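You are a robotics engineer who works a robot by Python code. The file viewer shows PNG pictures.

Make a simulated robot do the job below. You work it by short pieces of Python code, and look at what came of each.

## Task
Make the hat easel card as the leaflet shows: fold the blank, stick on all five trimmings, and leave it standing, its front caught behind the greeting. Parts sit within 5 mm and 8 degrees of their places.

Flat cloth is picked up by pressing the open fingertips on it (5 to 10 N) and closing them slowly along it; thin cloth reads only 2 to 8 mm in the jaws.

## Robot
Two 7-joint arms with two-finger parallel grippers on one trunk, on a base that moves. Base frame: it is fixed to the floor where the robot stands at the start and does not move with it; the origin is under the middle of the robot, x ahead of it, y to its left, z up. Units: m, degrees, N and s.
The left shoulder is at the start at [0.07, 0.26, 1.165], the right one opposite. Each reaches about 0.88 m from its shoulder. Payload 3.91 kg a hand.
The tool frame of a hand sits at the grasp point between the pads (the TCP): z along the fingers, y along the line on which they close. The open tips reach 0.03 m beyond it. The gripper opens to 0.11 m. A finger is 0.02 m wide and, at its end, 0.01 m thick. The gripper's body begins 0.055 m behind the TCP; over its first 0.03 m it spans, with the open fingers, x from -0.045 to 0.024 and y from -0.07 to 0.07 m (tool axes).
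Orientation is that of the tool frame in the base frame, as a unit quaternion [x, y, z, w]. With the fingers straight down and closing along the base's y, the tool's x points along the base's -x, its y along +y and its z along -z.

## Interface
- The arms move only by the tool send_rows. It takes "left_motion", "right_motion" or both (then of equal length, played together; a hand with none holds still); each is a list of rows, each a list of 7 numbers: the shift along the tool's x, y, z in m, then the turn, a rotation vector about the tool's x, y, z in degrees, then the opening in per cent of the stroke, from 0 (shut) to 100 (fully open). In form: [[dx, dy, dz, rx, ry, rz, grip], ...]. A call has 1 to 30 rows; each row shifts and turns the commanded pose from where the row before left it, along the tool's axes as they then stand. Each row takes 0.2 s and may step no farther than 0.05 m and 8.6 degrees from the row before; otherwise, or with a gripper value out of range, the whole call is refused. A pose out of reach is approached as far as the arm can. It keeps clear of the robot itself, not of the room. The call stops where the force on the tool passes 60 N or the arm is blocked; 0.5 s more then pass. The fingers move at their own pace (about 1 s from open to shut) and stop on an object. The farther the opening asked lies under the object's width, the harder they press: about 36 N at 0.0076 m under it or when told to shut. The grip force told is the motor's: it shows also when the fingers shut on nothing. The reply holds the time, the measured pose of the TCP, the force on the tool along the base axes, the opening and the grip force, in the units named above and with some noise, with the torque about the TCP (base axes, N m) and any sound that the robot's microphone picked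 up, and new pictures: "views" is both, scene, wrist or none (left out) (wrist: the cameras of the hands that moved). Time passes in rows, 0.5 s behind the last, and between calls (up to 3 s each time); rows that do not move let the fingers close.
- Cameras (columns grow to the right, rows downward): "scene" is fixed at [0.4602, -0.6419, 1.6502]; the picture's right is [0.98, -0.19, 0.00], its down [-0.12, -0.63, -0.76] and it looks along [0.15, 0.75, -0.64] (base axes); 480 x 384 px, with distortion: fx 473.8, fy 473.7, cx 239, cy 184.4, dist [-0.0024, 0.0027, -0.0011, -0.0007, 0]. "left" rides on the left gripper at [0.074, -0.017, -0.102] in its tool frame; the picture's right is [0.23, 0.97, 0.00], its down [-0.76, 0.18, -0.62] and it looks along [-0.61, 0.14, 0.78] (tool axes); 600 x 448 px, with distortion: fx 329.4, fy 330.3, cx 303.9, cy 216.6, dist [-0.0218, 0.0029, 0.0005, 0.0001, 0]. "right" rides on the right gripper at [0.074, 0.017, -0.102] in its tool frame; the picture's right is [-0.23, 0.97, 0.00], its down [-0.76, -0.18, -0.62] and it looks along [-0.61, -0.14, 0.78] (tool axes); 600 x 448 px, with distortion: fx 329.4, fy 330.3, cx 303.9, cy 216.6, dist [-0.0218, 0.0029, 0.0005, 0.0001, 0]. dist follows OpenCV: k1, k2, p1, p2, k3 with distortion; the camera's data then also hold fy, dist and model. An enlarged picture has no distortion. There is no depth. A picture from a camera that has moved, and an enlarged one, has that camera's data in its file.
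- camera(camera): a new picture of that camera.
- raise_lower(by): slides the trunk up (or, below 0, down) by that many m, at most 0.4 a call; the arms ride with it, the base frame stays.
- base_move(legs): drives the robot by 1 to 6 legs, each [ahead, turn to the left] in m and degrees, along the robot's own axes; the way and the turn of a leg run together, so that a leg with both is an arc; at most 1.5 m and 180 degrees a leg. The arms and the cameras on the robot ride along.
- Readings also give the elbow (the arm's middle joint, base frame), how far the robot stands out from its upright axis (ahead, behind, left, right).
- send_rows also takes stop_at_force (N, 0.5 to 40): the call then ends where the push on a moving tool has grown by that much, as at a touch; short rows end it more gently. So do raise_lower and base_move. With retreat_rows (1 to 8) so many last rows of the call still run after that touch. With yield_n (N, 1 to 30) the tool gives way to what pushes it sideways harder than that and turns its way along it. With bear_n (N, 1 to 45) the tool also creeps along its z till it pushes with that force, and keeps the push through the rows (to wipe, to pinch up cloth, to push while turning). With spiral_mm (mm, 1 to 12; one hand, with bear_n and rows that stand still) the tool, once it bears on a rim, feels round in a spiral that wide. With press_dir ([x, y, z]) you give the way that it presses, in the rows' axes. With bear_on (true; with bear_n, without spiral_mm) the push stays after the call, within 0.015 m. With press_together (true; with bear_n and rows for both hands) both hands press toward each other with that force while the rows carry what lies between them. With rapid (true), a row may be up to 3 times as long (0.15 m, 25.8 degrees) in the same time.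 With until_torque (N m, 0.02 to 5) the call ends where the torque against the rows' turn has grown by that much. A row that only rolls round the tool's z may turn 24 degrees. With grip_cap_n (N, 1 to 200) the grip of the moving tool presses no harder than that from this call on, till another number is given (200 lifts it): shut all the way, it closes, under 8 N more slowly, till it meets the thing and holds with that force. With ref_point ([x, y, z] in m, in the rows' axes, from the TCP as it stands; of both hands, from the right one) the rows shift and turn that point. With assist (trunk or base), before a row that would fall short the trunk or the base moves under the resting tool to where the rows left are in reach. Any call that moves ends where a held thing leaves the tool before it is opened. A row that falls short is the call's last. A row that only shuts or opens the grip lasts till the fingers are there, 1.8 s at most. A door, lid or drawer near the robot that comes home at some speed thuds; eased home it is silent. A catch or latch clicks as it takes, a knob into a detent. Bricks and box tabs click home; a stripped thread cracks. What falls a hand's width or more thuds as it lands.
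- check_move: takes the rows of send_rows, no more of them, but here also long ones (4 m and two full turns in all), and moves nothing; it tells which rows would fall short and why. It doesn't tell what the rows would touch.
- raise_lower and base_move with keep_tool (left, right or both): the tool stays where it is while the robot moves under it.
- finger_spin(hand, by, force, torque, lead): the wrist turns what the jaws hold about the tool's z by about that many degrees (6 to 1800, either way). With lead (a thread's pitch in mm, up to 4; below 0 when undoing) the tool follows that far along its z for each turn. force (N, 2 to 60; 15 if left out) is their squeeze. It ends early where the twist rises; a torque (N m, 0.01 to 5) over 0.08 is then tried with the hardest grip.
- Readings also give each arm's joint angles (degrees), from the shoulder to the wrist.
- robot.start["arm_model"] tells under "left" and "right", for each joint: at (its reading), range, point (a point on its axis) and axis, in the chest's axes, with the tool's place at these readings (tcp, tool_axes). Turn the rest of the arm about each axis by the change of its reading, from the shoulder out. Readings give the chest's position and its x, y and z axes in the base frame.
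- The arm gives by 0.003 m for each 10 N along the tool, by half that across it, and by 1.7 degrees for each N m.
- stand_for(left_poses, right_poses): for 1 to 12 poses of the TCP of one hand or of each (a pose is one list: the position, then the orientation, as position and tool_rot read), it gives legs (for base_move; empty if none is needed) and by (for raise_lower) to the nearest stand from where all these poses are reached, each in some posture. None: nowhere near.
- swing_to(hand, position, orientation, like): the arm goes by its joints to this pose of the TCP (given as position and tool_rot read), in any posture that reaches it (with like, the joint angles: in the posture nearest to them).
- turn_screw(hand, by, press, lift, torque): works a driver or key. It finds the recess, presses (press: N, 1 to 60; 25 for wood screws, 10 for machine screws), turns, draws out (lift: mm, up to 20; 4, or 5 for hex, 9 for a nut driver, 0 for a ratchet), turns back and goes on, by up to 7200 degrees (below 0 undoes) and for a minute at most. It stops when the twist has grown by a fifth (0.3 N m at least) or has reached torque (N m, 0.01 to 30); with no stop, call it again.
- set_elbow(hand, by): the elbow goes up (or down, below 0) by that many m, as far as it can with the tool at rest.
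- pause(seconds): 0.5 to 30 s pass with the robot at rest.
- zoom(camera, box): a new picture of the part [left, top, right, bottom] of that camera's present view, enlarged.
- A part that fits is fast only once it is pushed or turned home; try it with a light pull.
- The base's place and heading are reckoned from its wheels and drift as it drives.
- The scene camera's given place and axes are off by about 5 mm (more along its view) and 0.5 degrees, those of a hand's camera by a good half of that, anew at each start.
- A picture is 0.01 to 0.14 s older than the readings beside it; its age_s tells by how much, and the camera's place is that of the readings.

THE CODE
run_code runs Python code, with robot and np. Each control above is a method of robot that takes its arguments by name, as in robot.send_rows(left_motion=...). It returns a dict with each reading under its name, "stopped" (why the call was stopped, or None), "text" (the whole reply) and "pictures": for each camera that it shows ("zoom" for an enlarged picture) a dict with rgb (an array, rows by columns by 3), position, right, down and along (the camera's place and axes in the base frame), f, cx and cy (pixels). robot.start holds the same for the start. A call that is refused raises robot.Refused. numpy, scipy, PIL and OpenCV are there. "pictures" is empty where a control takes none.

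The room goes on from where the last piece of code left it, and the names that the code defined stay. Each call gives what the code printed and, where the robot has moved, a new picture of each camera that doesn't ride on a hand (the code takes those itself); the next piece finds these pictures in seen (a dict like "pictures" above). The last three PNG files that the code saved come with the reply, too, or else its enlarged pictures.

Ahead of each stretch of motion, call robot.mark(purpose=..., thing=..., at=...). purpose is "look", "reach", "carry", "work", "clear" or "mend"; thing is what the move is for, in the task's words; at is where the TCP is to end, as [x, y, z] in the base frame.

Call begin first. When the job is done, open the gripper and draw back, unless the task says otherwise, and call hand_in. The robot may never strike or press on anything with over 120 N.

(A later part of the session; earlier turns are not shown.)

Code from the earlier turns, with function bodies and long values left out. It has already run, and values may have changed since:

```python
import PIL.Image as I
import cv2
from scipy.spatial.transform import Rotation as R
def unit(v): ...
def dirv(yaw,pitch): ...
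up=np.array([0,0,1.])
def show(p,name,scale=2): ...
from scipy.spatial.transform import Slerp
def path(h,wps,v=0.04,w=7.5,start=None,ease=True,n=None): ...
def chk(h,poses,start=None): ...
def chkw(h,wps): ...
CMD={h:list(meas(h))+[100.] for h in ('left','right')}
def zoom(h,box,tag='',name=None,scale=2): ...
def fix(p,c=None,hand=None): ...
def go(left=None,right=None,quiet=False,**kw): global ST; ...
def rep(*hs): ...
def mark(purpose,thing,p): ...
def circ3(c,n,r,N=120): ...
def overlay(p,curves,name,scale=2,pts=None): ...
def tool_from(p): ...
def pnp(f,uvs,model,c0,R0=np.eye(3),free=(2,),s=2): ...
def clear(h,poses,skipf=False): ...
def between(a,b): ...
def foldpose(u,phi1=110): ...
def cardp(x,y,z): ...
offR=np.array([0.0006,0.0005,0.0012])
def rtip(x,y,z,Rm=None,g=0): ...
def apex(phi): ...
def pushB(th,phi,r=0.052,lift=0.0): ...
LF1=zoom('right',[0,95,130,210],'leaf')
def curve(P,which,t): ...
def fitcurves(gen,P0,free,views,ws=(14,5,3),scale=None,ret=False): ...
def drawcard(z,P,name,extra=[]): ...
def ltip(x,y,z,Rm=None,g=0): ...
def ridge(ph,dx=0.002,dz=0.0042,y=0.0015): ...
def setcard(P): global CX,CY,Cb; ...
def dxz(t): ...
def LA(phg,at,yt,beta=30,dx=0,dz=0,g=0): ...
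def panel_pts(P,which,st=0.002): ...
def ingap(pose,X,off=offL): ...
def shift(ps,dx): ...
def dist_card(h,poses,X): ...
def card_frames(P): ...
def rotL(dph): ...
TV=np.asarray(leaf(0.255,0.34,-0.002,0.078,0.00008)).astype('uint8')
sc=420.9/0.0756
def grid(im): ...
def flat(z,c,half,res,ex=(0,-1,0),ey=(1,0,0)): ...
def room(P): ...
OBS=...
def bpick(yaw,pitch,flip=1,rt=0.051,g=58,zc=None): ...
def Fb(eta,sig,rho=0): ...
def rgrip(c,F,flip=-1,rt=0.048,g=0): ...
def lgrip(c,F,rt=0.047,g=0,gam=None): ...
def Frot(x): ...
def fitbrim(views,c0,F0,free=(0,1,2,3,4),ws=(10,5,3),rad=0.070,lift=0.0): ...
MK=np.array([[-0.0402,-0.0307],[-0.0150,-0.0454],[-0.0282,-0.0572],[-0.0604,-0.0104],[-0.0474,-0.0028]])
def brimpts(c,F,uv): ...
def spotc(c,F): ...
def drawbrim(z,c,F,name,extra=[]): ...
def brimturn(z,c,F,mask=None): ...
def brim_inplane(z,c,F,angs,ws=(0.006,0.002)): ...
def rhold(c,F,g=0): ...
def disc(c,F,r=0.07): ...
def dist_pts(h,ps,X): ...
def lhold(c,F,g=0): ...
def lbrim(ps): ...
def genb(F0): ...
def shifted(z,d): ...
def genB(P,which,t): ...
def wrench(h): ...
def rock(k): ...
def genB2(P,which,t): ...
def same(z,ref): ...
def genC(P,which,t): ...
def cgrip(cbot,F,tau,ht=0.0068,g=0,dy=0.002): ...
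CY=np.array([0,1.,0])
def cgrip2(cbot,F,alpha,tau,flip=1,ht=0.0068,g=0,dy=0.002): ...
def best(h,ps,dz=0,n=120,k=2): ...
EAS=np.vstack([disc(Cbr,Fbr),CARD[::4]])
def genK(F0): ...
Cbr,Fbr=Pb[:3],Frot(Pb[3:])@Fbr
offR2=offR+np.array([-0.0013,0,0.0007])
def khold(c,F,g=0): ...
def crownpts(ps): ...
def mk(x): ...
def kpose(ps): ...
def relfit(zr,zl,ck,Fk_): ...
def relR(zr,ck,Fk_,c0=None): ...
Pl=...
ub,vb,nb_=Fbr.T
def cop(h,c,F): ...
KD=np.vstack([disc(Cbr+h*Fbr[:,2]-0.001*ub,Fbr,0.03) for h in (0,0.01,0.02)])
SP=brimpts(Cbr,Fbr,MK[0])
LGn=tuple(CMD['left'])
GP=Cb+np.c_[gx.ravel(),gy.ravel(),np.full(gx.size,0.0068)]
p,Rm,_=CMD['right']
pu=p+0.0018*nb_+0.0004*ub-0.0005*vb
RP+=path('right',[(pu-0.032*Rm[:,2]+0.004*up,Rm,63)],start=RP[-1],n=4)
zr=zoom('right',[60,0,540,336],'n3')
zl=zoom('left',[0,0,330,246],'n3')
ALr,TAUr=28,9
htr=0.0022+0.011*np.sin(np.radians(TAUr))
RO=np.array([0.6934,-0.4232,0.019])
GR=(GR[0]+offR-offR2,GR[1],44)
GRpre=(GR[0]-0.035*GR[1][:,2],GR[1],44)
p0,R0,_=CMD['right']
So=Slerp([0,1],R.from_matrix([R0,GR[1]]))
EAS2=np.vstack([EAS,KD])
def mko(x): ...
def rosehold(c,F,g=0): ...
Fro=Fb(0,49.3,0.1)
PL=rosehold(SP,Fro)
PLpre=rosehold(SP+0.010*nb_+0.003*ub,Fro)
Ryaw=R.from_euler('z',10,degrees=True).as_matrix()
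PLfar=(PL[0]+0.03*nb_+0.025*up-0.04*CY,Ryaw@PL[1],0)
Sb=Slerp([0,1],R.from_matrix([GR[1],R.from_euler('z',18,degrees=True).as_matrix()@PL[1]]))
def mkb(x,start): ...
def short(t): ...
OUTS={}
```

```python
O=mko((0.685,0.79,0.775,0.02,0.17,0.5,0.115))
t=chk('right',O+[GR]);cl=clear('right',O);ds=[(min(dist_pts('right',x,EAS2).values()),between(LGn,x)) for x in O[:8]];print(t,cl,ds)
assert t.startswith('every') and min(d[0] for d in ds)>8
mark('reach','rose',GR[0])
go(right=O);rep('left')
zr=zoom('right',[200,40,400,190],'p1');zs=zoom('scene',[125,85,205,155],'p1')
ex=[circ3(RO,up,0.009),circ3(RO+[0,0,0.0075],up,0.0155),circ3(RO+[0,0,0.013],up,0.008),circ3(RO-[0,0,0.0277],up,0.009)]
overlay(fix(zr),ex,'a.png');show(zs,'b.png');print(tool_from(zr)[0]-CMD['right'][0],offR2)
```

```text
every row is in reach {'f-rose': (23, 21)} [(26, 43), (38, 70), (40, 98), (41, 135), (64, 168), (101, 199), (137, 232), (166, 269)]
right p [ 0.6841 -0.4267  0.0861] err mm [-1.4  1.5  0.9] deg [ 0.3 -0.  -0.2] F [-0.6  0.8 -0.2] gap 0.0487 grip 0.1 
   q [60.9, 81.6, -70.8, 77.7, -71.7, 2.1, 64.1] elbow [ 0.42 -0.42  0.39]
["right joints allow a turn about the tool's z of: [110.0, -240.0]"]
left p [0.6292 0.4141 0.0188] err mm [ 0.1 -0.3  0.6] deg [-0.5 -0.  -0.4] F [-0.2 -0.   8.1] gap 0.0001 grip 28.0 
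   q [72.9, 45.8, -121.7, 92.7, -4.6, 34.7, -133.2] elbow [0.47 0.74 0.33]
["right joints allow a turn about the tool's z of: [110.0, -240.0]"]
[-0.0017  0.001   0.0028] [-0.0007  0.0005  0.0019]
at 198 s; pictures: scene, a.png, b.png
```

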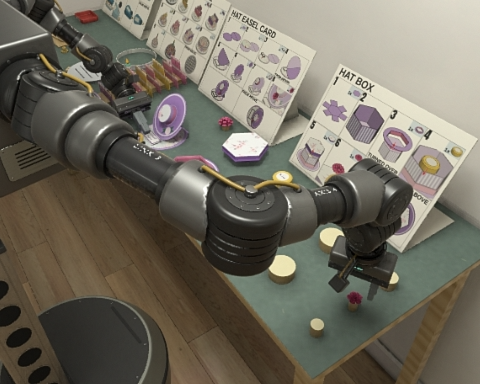

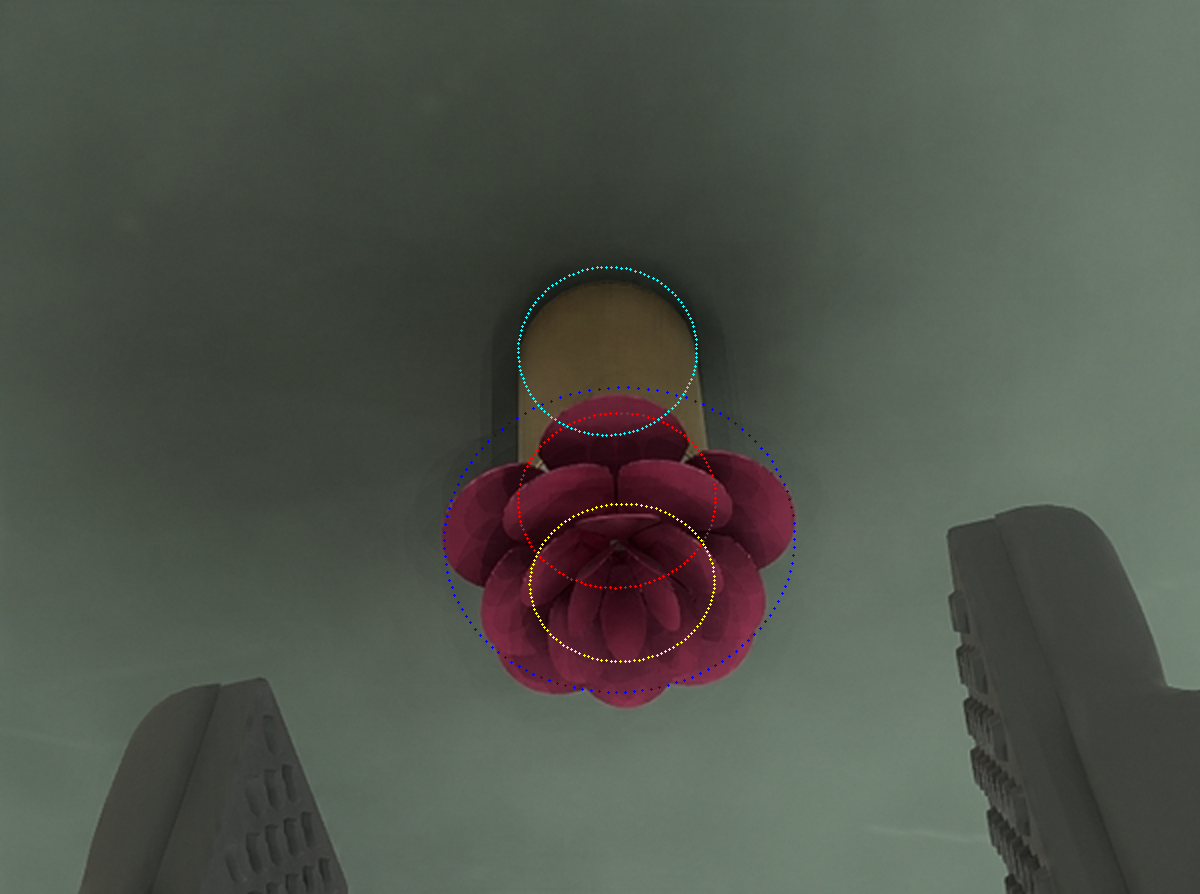

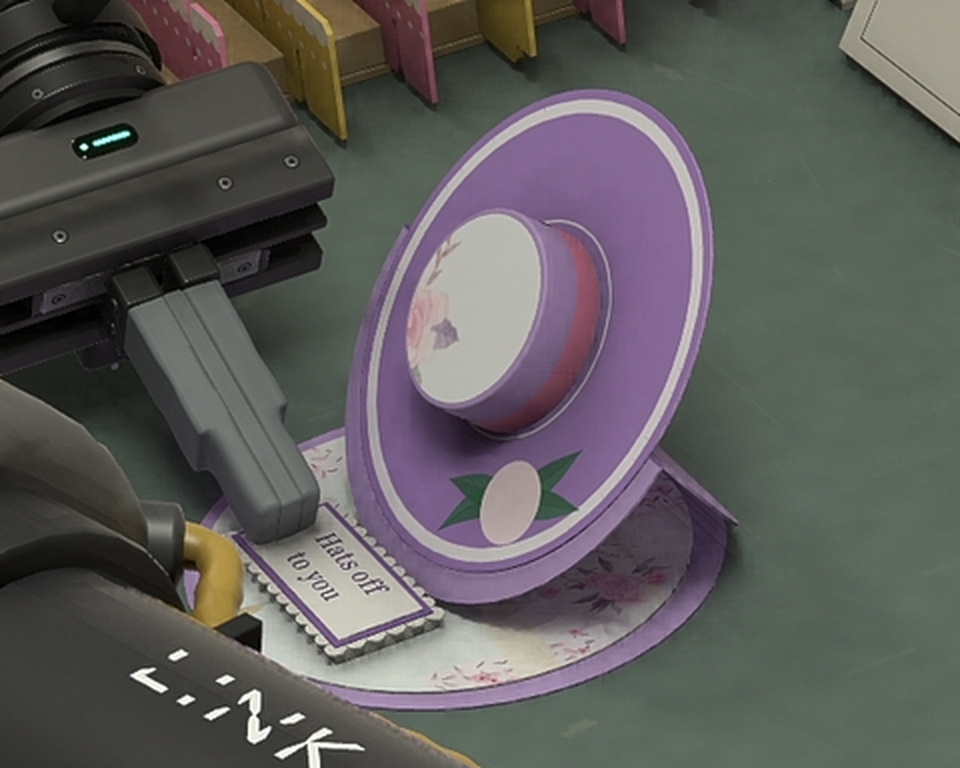

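```python
src=np.array([(413,370),(449,304),(683,378),(642,427)],float)/2
Af=np.linalg.lstsq(np.c_[MK[1:],np.ones(4)],src,rcond=None)[0];print((np.c_[MK[1:],np.ones(4)]@Af-src).round(1),Af[2]*2)
npj=(np.array([466,603])/2-Af[2])/0.0197
a=(np.arange(500)-249.5)*0.0001;Yv,Sv=np.meshgrid(-a,-a);ims=[]
for h in (0.0075,):
    uv=np.stack([Sv+MK[0,0],Yv+MK[0,1],np.ones_like(Sv)],-1)@Af+h*npj
    ims.append(cv2.remap(np.asarray(LF1['rgb']).astype('uint8'),uv[...,0].astype('float32'),uv[...,1].astype('float32'),cv2.INTER_CUBIC))
    mx=(692.5+((Sv+MK[0,0])*0.66-h*0.751)*sc).astype('float32');my=(502.5-(Yv+MK[0,1])*sc).astype('float32');ims.append(cv2.remap(TV,mx,my,cv2.INTER_CUBIC))
    ims.append(flat(zr,RO+[0.0008,0.0004,h],0.025,0.0001))
for im in ims:
    cv2.circle(im,(250,250),155,(255,255,0),1)
    for k in range(5):
        t=np.radians(208+72*k);cv2.line(im,(250,250),(int(250-200*np.sin(t)),int(250-200*np.cos(t))),(0,255,255),1)
I.fromarray(np.hstack(ims)).save('a.png')
```

```text
[[ 0.3 -0.5]
 [-0.3  0.4]
 [ 0.3 -0.5]
 [-0.3  0.5]] [437.5021 538.9134]
at 198 s; pictures: a.png
```

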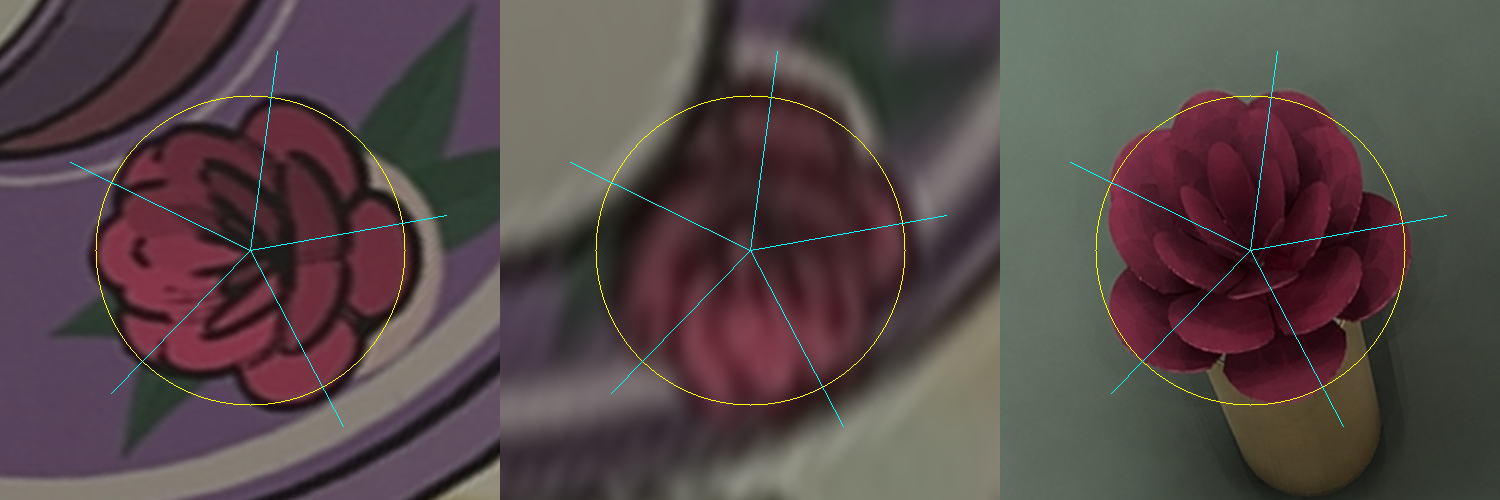

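```python
dd=dirv(ALr,0);GRc=(GR[0]+0.0017*dd+[0,0,-0.0003],GR[1],44)
RP=path('right',[GRc],n=5)+[(GRc[0],GRc[1],g) for g in (33,0,0,0,0,0,0)]
go(right=RP,grip_cap_n=12)
zr=zoom('right',[200,70,400,220],'p2');zs=zoom('scene',[335,275,380,318],'p2')
ex=[circ3(RO+[0.0008,0.0004,0],up,0.009),circ3(RO+[0.0008,0.0004,0.0075],up,0.0155),circ3(RO+[0.0008,0.0004,0.013],up,0.008),circ3(RO+[0.0008,0.0004,-0.0277],up,0.009)]
overlay(fix(zr),ex,'a.png');overlay(fix(zs),ex,'b.png');print(tool_from(zr)[0]-CMD['right'][0],offR2)
```

```text
right p [ 0.6911 -0.4241  0.0509] err mm [-0.8  0.8  0.5] deg [ 0.4 -0.1 -0.2] F [-0.3  1.1 -0.6] gap 0.0284 grip 10.5 
   q [57.1, 78.9, -72.0, 74.5, -66.4, 2.3, 63.3] elbow [ 0.43 -0.42  0.38]
["right joints allow a turn about the tool's z of: [110.0, -240.0]"]
[-0.0007  0.0012  0.0015] [-0.0007  0.0005  0.0019]
at 203 s; pictures: scene, a.png, b.png
```

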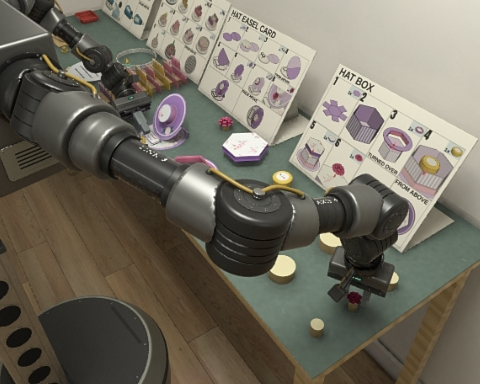

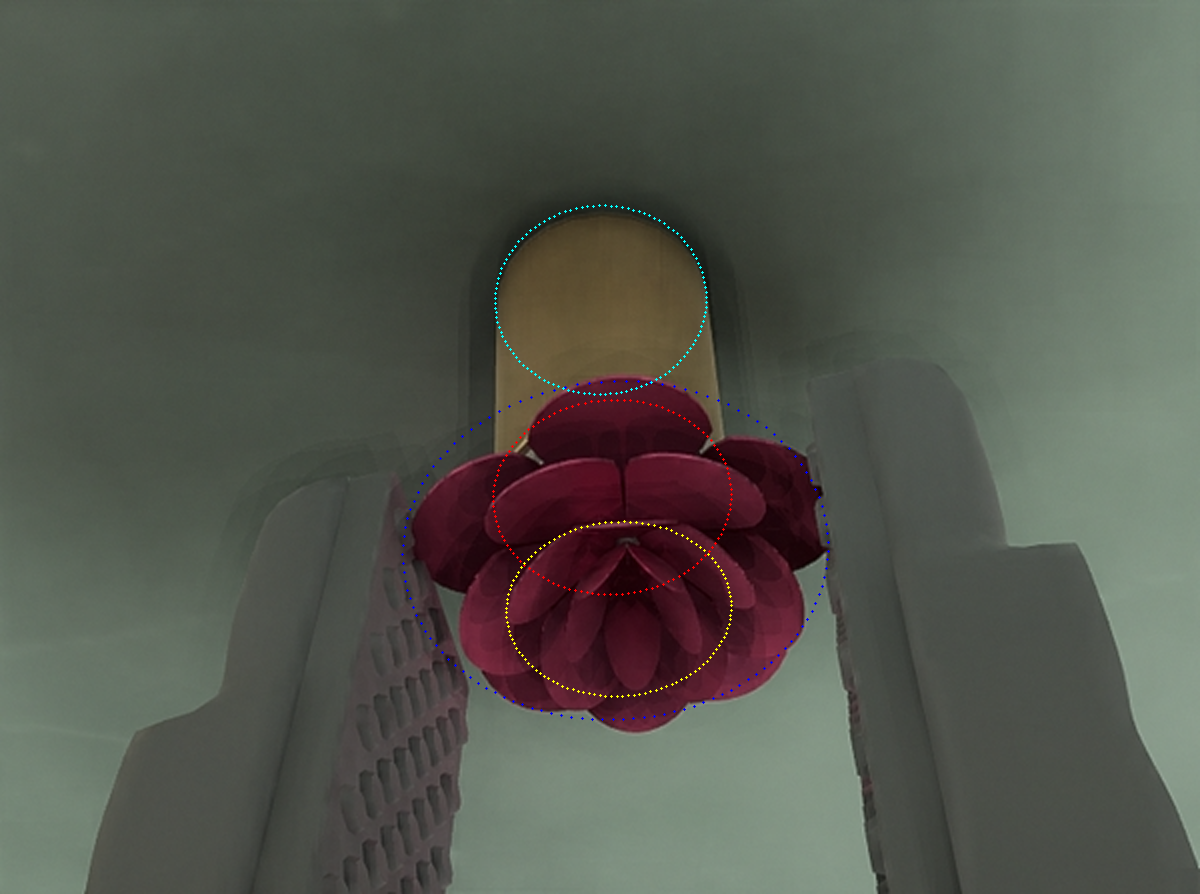

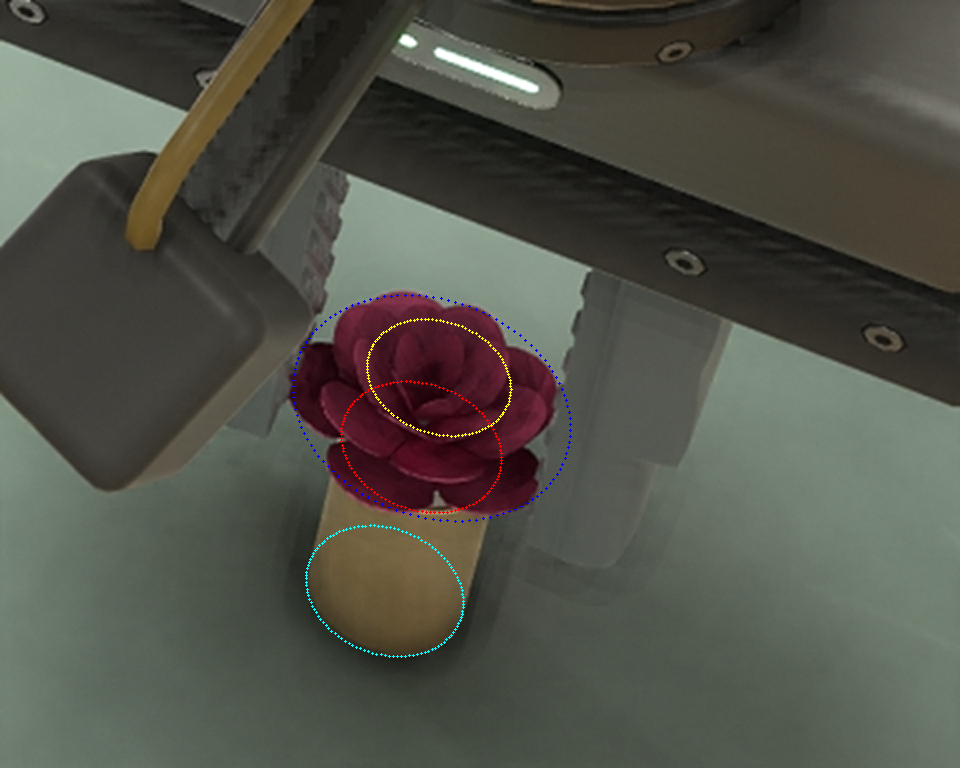

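```python
pt,Rt=tool_from(zr);rR_c=Rt.T@(RO+[0.0008,0.0004,0]+0.0003*dd-pt);print(rR_c);rR_c[1]=0;rR_F=CMD['right'][1].T@np.eye(3);zrose0=zr
def rosehold(c,F,g=0):
    Rm=F@rR_F.T;return np.array(c)-Rm@rR_c-offR2,Rm,g
def rosepose(ps): return ps[0]+offR2+ps[1]@rR_c,ps[1]@rR_F
OBS.pop('rose');GR=tuple(CMD['right'])
PL=rosehold(SP,Fro);PLpre=rosehold(SP+0.011*nb_+0.002*ub,Fro)
PLfar=(PL[0]+0.032*nb_+0.022*up-0.04*CY,Ryaw@PL[1],0)
def rosepts(ps):
    c,F=rosepose(ps);return np.vstack([disc(c,F,0.01),disc(c+0.0075*F[:,2],F,0.02)*0.8+0.2*(c+0.0075*F[:,2])])
for x in [(0.78,0.78,0.69,0.5,0.8,0.97,0.115),(0.79,0.79,0.69,0.62,0.9,1,0.115),(0.78,0.78,0.69,0.8,1,1,0.115)]:
    B_=mkb(x,None);print(len(B_),short(chk('right',B_+[PL])),clear('right',B_))
B_=mkb((0.79,0.79,0.69,0.62,0.9,1,0.115),None)
print([(min(dist_pts('right',x,np.vstack([EAS2,GP])).values()),between(LGn,x),round(np.linalg.norm(rosepts(x)[:,None]-EAS2[None],axis=2).min()*1000)) for x in B_[-8:]])
```

```text
[ 0.002  -0.0008  0.033 ]
24 ok {'f-table': (29, 23)}
24 ok {'f-table': (29, 23)}
24 ok {'f-table': (29, 23)}
[(134, 225, 142), (105, 195, 104), (71, 167, 71), (50, 142, 49), (51, 113, 49), (36, 82, 36), (13, 56, 14), (8, 41, 3)]
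at 203 s; pictures: scene
```

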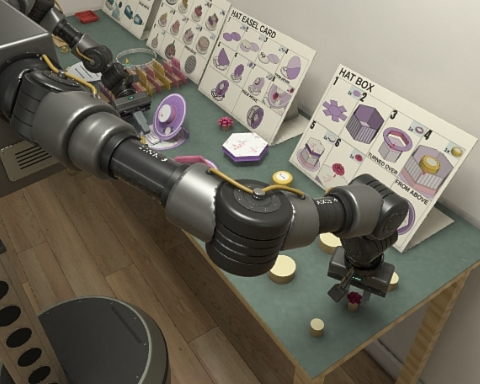

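```python
PLpre=rosehold(SP+0.011*nb_-0.001*ub-0.001*vb,Fro)
PLfar=(PL[0]+0.032*nb_+0.010*up-0.042*CY,Ryaw@PL[1],0)
B_=mkb((0.79,0.79,0.69,0.62,0.9,1,0.115),None)
a_,b_=B_[-2],B_[-1];B_=B_[:-1]+[(a_[0]+(b_[0]-a_[0])*k,b_[1],0) for k in (0.7,1.0)]
ds=[(min(dist_pts('right',(x[0],x[1],26),np.vstack([EAS2,GP])).values()),between(LGn,x),round(np.linalg.norm(rosepts(x)[:,None]-EAS2[None],axis=2).min()*1000)) for x in B_[-8:]]
t=chk('right',B_+[PL]);cl=clear('right',[(x[0],x[1],26) for x in B_]);print(ds,t,cl)
assert t.startswith('every') and min(d[2] for d in ds)>=5 and min(d[0] for d in ds)>=7
mark('carry','rose',PL[0])
go(right=B_);rep('left')
zr=zoom('right',[100,0,500,300],'q1');zl=zoom('left',[100,0,340,180],'q1')
cr,Fr=rosepose(CMD['right']);exr=[circ3(cr,Fr[:,2],0.009),circ3(cr+0.0075*Fr[:,2],Fr[:,2],0.0155)]
drawbrim(zr,Cbr,Fbr,'a.png',exr);drawbrim(zl,Pl[:3],Fbr,'b.png',[x+Pl[:3]-Cbr for x in exr])
```

```text
[(92, 195, 104), (60, 168, 71), (43, 141, 48), (46, 111, 44), (34, 78, 37), (16, 54, 16), (11, 45, 8), (11, 41, 5)] every row is in reach {'f-table': (22, 24)}
right p [0.6385 0.3356 0.0474] err mm [1.6 1.9 0.6] deg [ 0.1 -0.  -0.1] F [ 0.6  0.3 -0.2] gap 0.0284 grip 10.5 
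   q [55.2, -5.4, -106.2, 96.2, -1.5, -103.3, 83.7] elbow [0.59 0.04 0.21]
["right joints allow a turn about the tool's z of: [130.0, -80.0]"]
left p [0.628  0.4133 0.0201] err mm [-1.2 -1.1  1.9] deg [-0.5 -0.  -0.4] F [-0.7  0.3  7.5] gap 0.0001 grip 27.9 
   q [72.8, 45.8, -121.6, 92.6, -4.6, 34.7, -133.2] elbow [0.47 0.74 0.33]
["right joints allow a turn about the tool's z of: [130.0, -80.0]"]
at 208 s; pictures: scene, a.png, b.png
```

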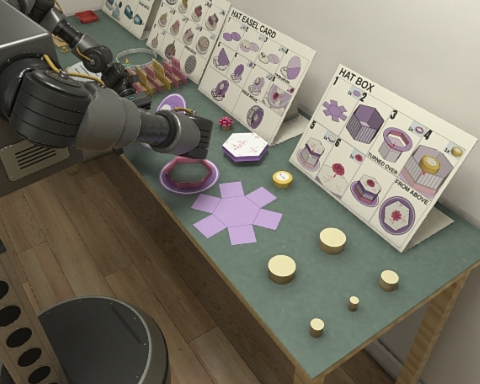

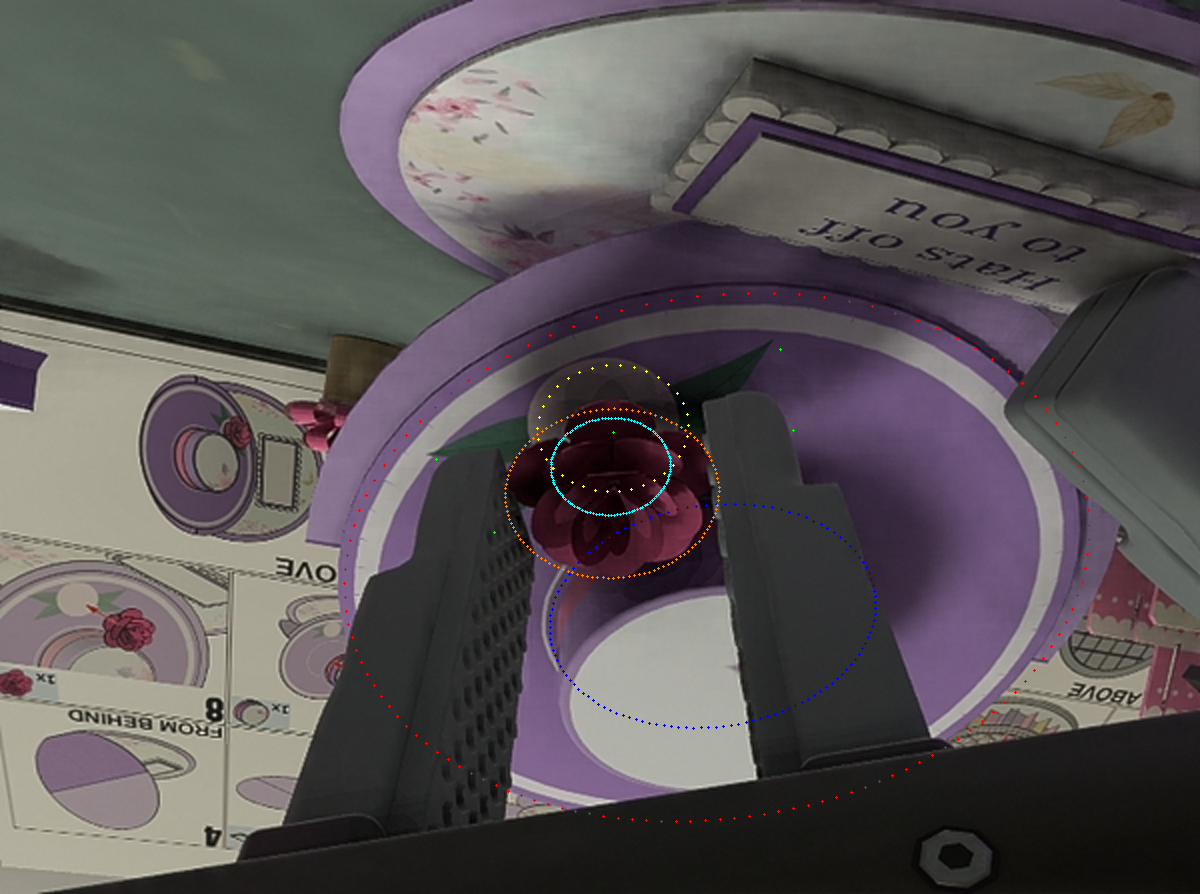

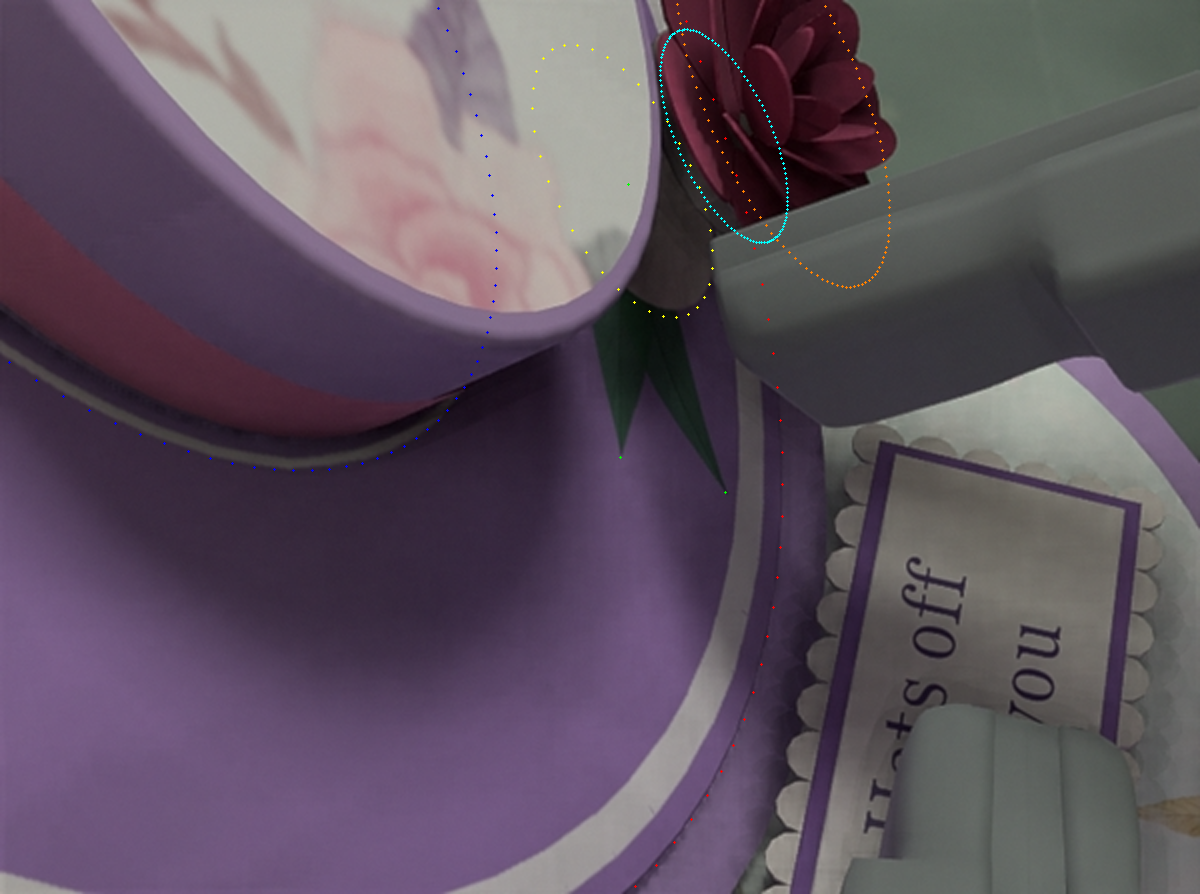

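```python
def relRose(zr,c0,ws=(7,3,2)):
    Pb=fitcurves(genb(Fbr),np.r_[c0,0,0,0],range(6),[(zr,[(0.06285,np.r_[80:135:2,160:240:2,256:290:2]),(0.0669,np.r_[80:135:2,160:290:2]),('spot',np.r_[170:260:6])])],ws=ws)
    cb_,Fb2=Pb[:3],Frot(Pb[3:])@Fbr;pt,Rt=tool_from(zr);cr=pt+Rt@rR_c;Fr=Rt@rR_F
    rel=Fb2.T@(cr-cb_)-np.r_[MK[0],0];print('rose rel spot mm',(rel*1000).round(1),'rot',np.degrees(R.from_matrix(Fb2.T@Fr).as_rotvec()).round(1));return cb_,Fb2,cr,Fr,rel
c2,F2,rv,e=pnp(fix(zr),[(428,455),(773,341)],np.c_[MK[[2,3]],np.zeros(2)],Cbr,Fbr,free=());print(c2-Cbr,e)
cb_,Fb2,cr,Fr,rel=relRose(zr,Cbr+[0,-0.0012,-0.0012])
zr2=zoom('right',[220,90,380,210],'q1')
exr=[circ3(cr,Fr[:,2],0.009),circ3(cr+0.0075*Fr[:,2],Fr[:,2],0.0155)]
drawbrim(zr,cb_,Fb2,'a.png',exr);drawbrim(zr2,cb_,Fb2,'b.png',exr)
```

```text
[-0.0009 -0.0015 -0.0005] 0.54
fit [ 0.6988  0.3659  0.0524 -0.2814 -0.5024  0.1723] n 182 median px 0.16, inliers 0.97
rose rel spot mm [-0.2  1.1 10. ] rot [-0.1 -0.2 -0.3]
at 208 s; pictures: a.png, b.png
```

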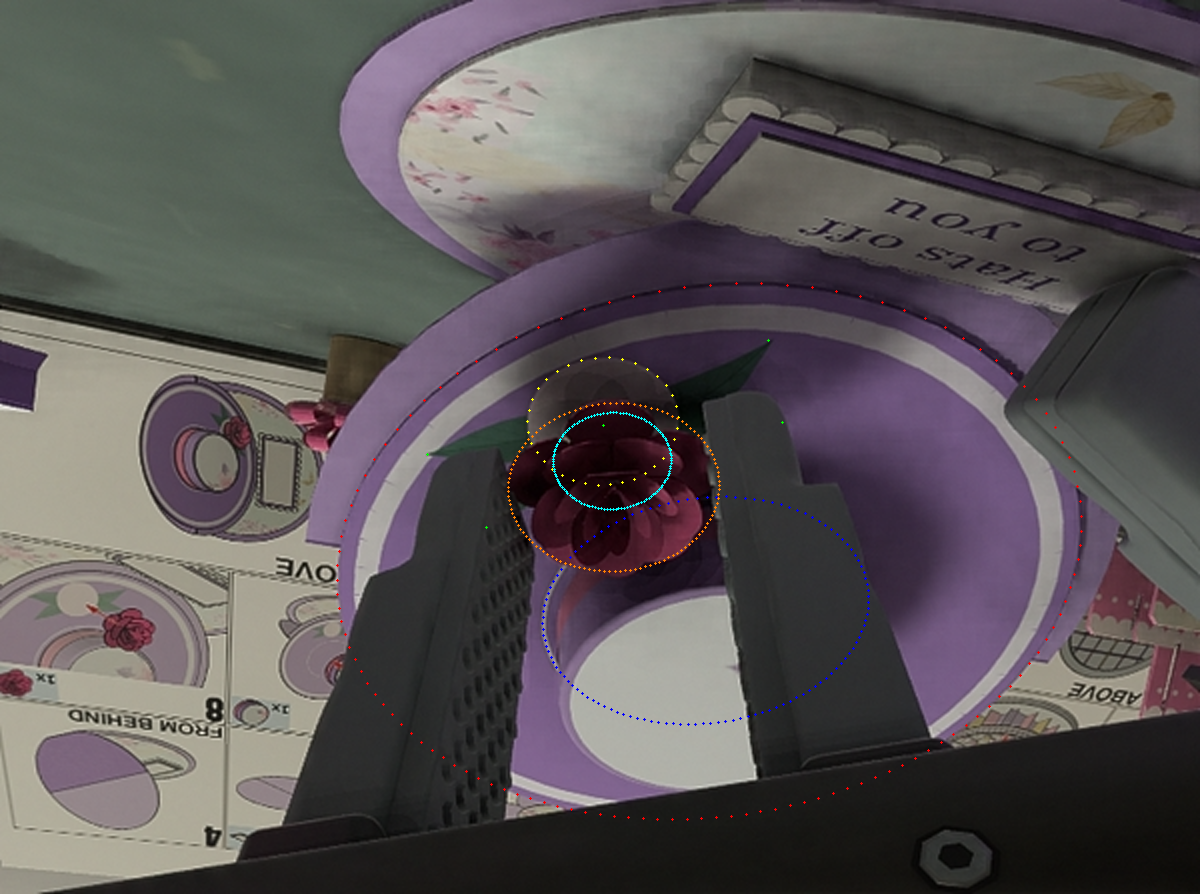

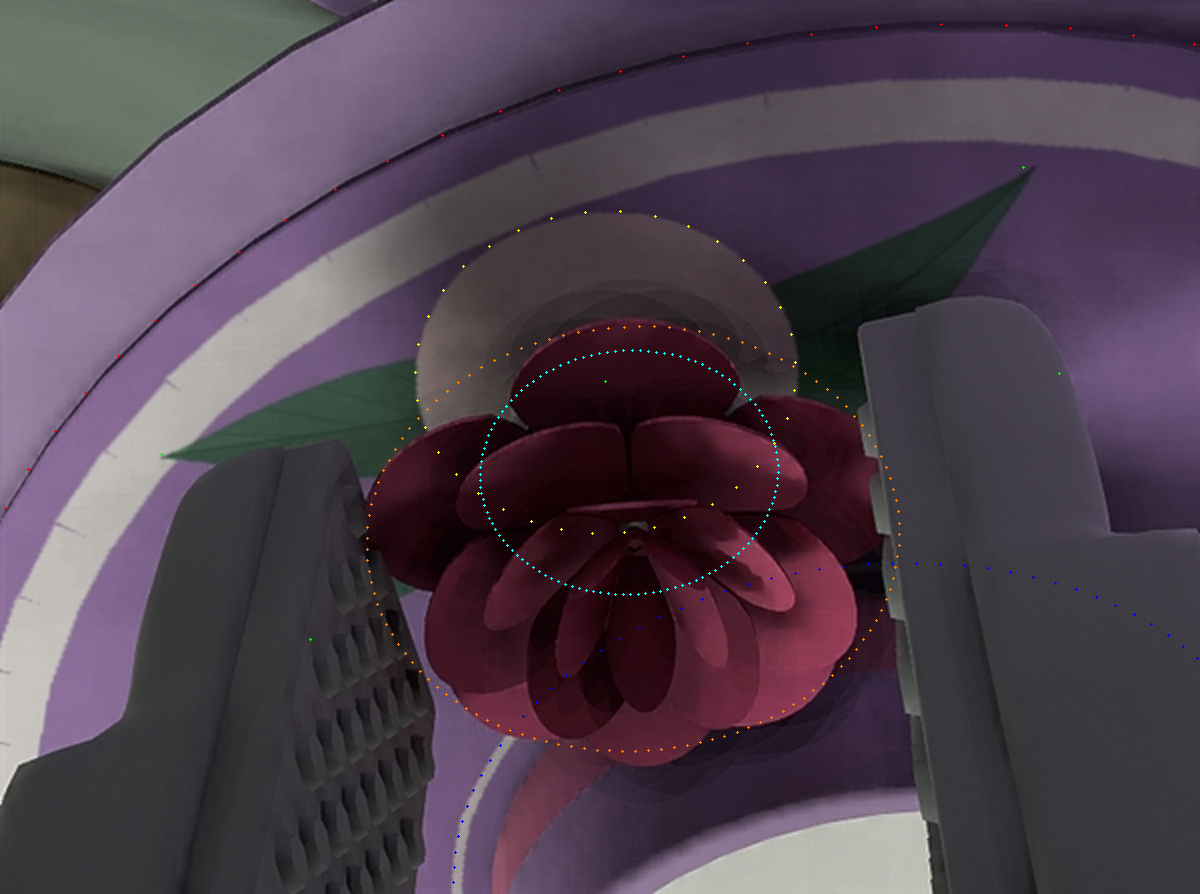

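```python
c_,F_r=rosepose(CMD['right']);Rc_=c_+Fbr@np.array([-0.0005,-0.0011,-0.0100]);dP=-nb_*np.cos(np.radians(17))-ub*np.sin(np.radians(17))
RP=path('right',[rosehold(Rc_-0.002*dP,F_r)],n=3)+[rosehold(Rc_+k*0.001*dP,F_r) for k in (-0.8,0.3,1.2,2.1,2.1,2.1,2.1,2.1)]
print(min(dist_pts('right',(RP[-1][0],RP[-1][1],35),GP).values()),chk('right',RP))
mark('work','press the rose on',RP[-1][0])
go(right=RP,stop_at_force=8);cop('right',Rc_,Fbr);rep('left')
zr=zoom('right',[100,0,500,300],'q2');zl=zoom('left',[100,0,340,180],'q2');zr2=zoom('right',[220,90,380,210],'q2')
cb_,Fb2,cr,Fr,rel=relRose(zr,cb_)
show(zr2,'a.png');show(zl,'b.png')
```

```text
8 every row is in reach
right p [0.6449 0.3347 0.04  ] err mm [-0.3  2.1  2. ] deg [ 0.3 -0.2  0.2] F [-0.8  1.7  2.5] gap 0.0284 grip 10.5 
   q [55.4, -5.1, -106.9, 94.8, -1.4, -101.3, 84.3] elbow [0.59 0.04 0.2 ]
["right joints allow a turn about the tool's z of: [140.0, -90.0]"]
F s,Y,n [1.4 1.8 2.2] T about part [-0.01  0.01  0.  ] CoP s,Y mm -3 -3
left p [0.6278 0.4135 0.0201] err mm [-1.4 -0.9  1.9] deg [-0.6 -0.1 -0.3] F [-0.4 -0.1  7.4] gap 0.0001 grip 28.7 
   q [72.8, 45.8, -121.6, 92.6, -4.6, 34.7, -133.2] elbow [0.47 0.74 0.33]
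["right joints allow a turn about the tool's z of: [140.0, -90.0]"]
fit [ 0.6986  0.3667  0.0544  0.5953 -0.6182 -0.4278] n 175 median px 0.15, inliers 0.94
rose rel spot mm [-0.7 -0.3 -0.2] rot [ 0.1 -0.4  0.9]
at 211 s; pictures: scene, a.png, b.png
```

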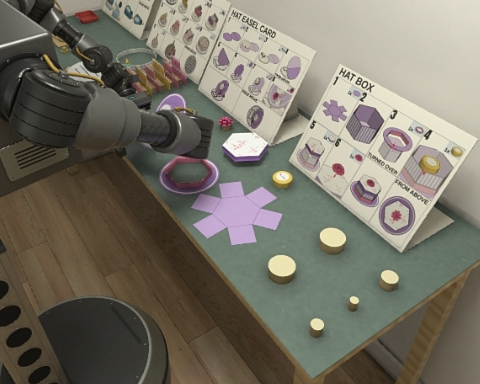

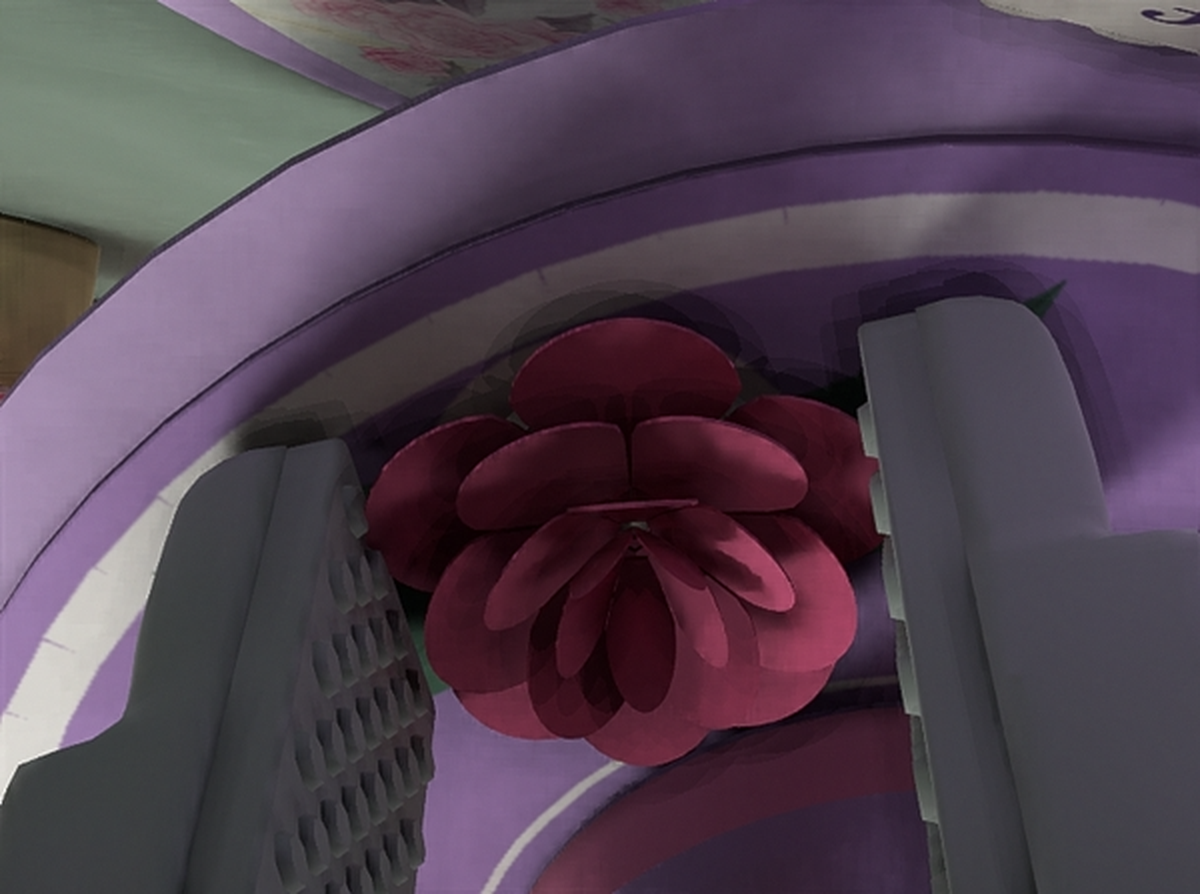

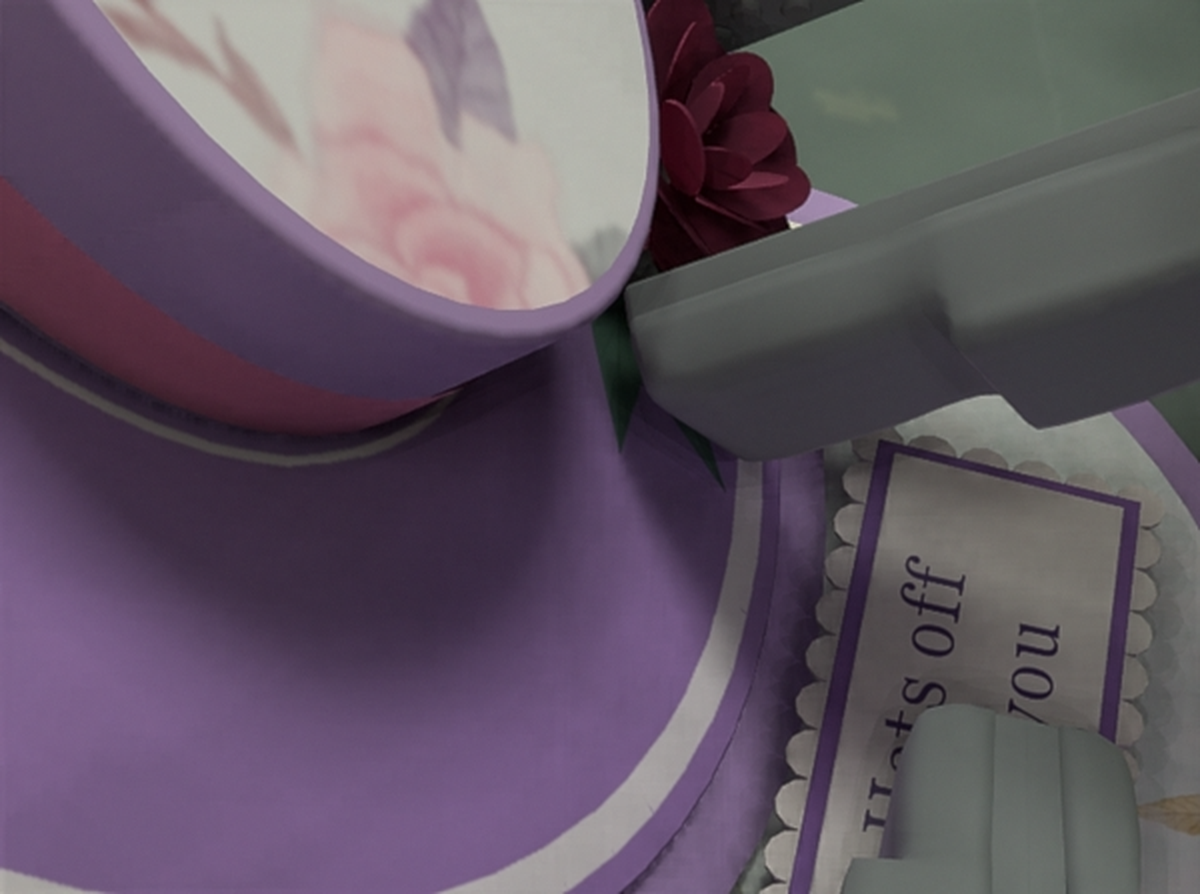

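```python
p,Rm,_=CMD['right'];dP2=unit(-nb_*np.cos(np.radians(14))-ub*np.sin(np.radians(14))+0.12*vb)
RP=[(p+0.0007*dP2,Rm,0)]+[(p+0.0014*dP2,Rm,0)]*6
go(right=RP,stop_at_force=6);cop('right',Rc_,Fbr)
zr=zoom('right',[100,0,500,300],'q3');zl=zoom('left',[100,0,340,180],'q3')
cb_,Fb2,cr,Fr,rel=relRose(zr,cb_);show(zr,'a.png');show(zl,'b.png')
```

```text
right p [0.645  0.3348 0.04  ] err mm [-1.   2.   3.1] deg [ 0.3 -0.4 -0. ] F [-3.2  0.1  5.6] gap 0.0284 grip 10.7 
   q [55.4, -5.1, -107.0, 94.6, -1.4, -101.2, 84.4] elbow [0.59 0.04 0.2 ]
["right joints allow a turn about the tool's z of: [140.0, -90.0]"]
F s,Y,n [2.1 0.1 6.1] T about part [ 0.04  0.01 -0.  ] CoP s,Y mm -1 7
fit [ 0.6986  0.3666  0.0544  0.2717 -0.7481 -0.1416] n 174 median px 0.15, inliers 0.94
rose rel spot mm [-1.   0.1 -0.3] rot [ 0.1 -0.3  0.4]
at 212 s; pictures: scene, a.png, b.png
```

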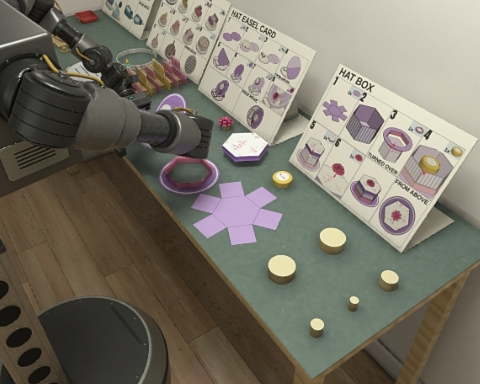

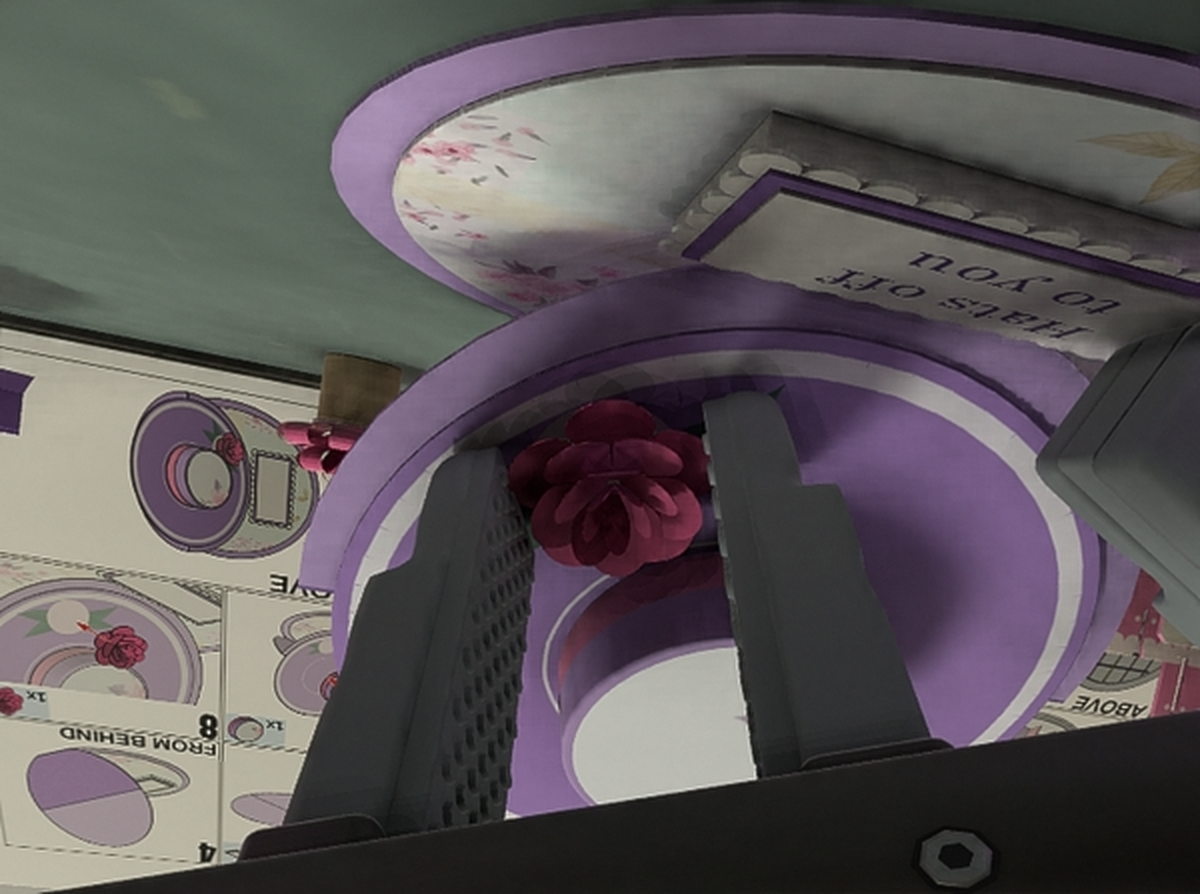

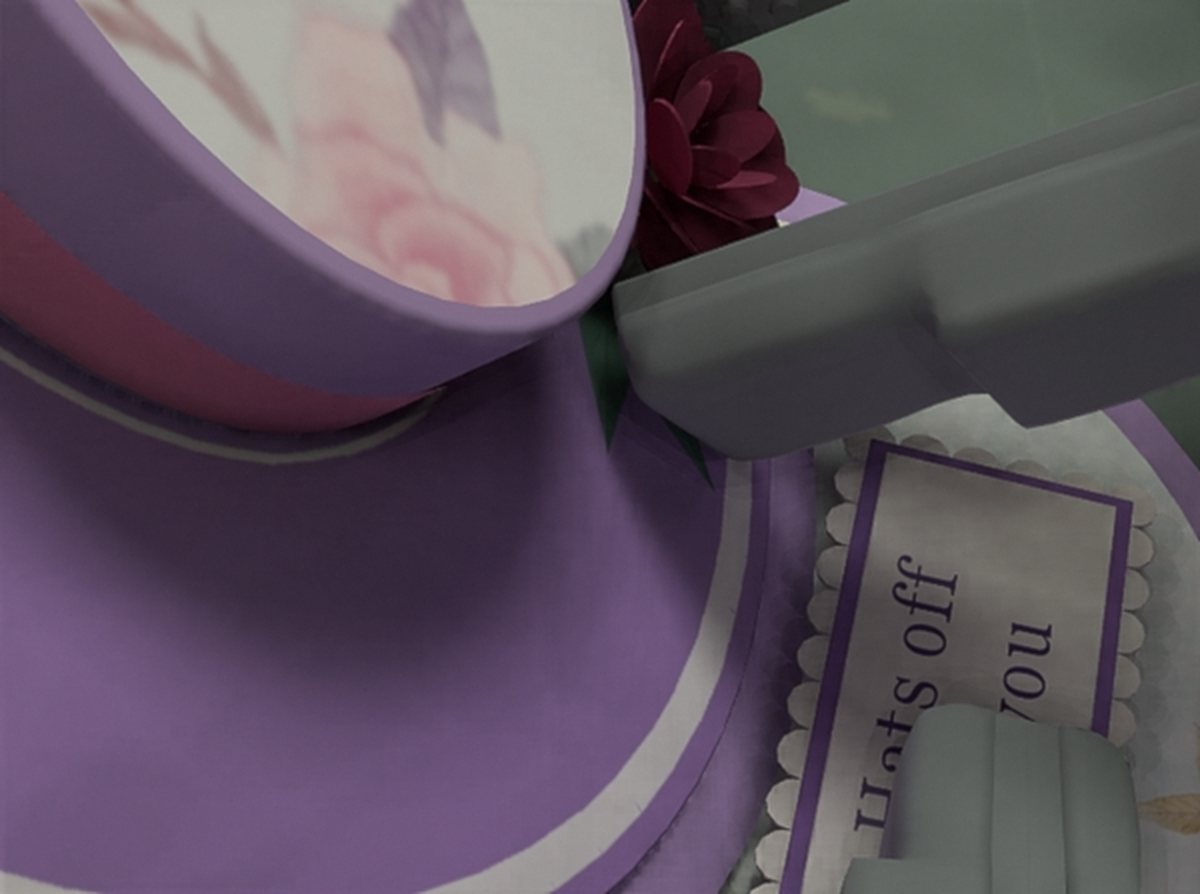

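```python
p,Rm,_=CMD['right'];pu=p-0.0013*dP2
RP=[(pu,Rm,0),(pu,Rm,35),(pu,Rm,35),(pu,Rm,35)]
RP+=path('right',[(pu-0.02*Rm[:,2],Rm,35),(pu-0.03*Rm[:,2]+0.022*up-0.03*CY,Ryaw@Rm,45)],start=RP[-1],n=7)
t=chk('right',RP);ds=[(min(dist_pts('right',x,np.vstack([KD,GP])).values()),between(LGn,x)) for x in RP];print(t,ds,clear('right',RP))
assert t.startswith('every')
mark('clear','rose',RP[-1][0])
go(right=RP)
zr=zoom('right',[100,0,500,300],'r1');zl=zoom('left',[0,0,400,300],'r1');show(zr,'a.png');show(zl,'b.png')
```

```text
every row is in reach [(11, 37), (8, 19), (8, 19), (8, 19), (7, 21), (13, 24), (16, 27), (21, 34), (27, 44), (33, 53), (36, 58)] {'f-table': (12, 1), 'c-table': (16, 0)}
right p [0.6205 0.3023 0.0775] err mm [0.3 1.9 1.4] deg [-0.  -0.2 -0.1] F [-0.8  0.2 -1. ] gap 0.0488 grip 0.1 
   q [59.2, 1.8, -107.9, 111.5, -3.7, -102.7, 82.1] elbow [ 0.61 -0.01  0.22]
["right joints allow a turn about the tool's z of: [110.0, -80.0]"]
at 215 s; pictures: scene, a.png, b.png
```

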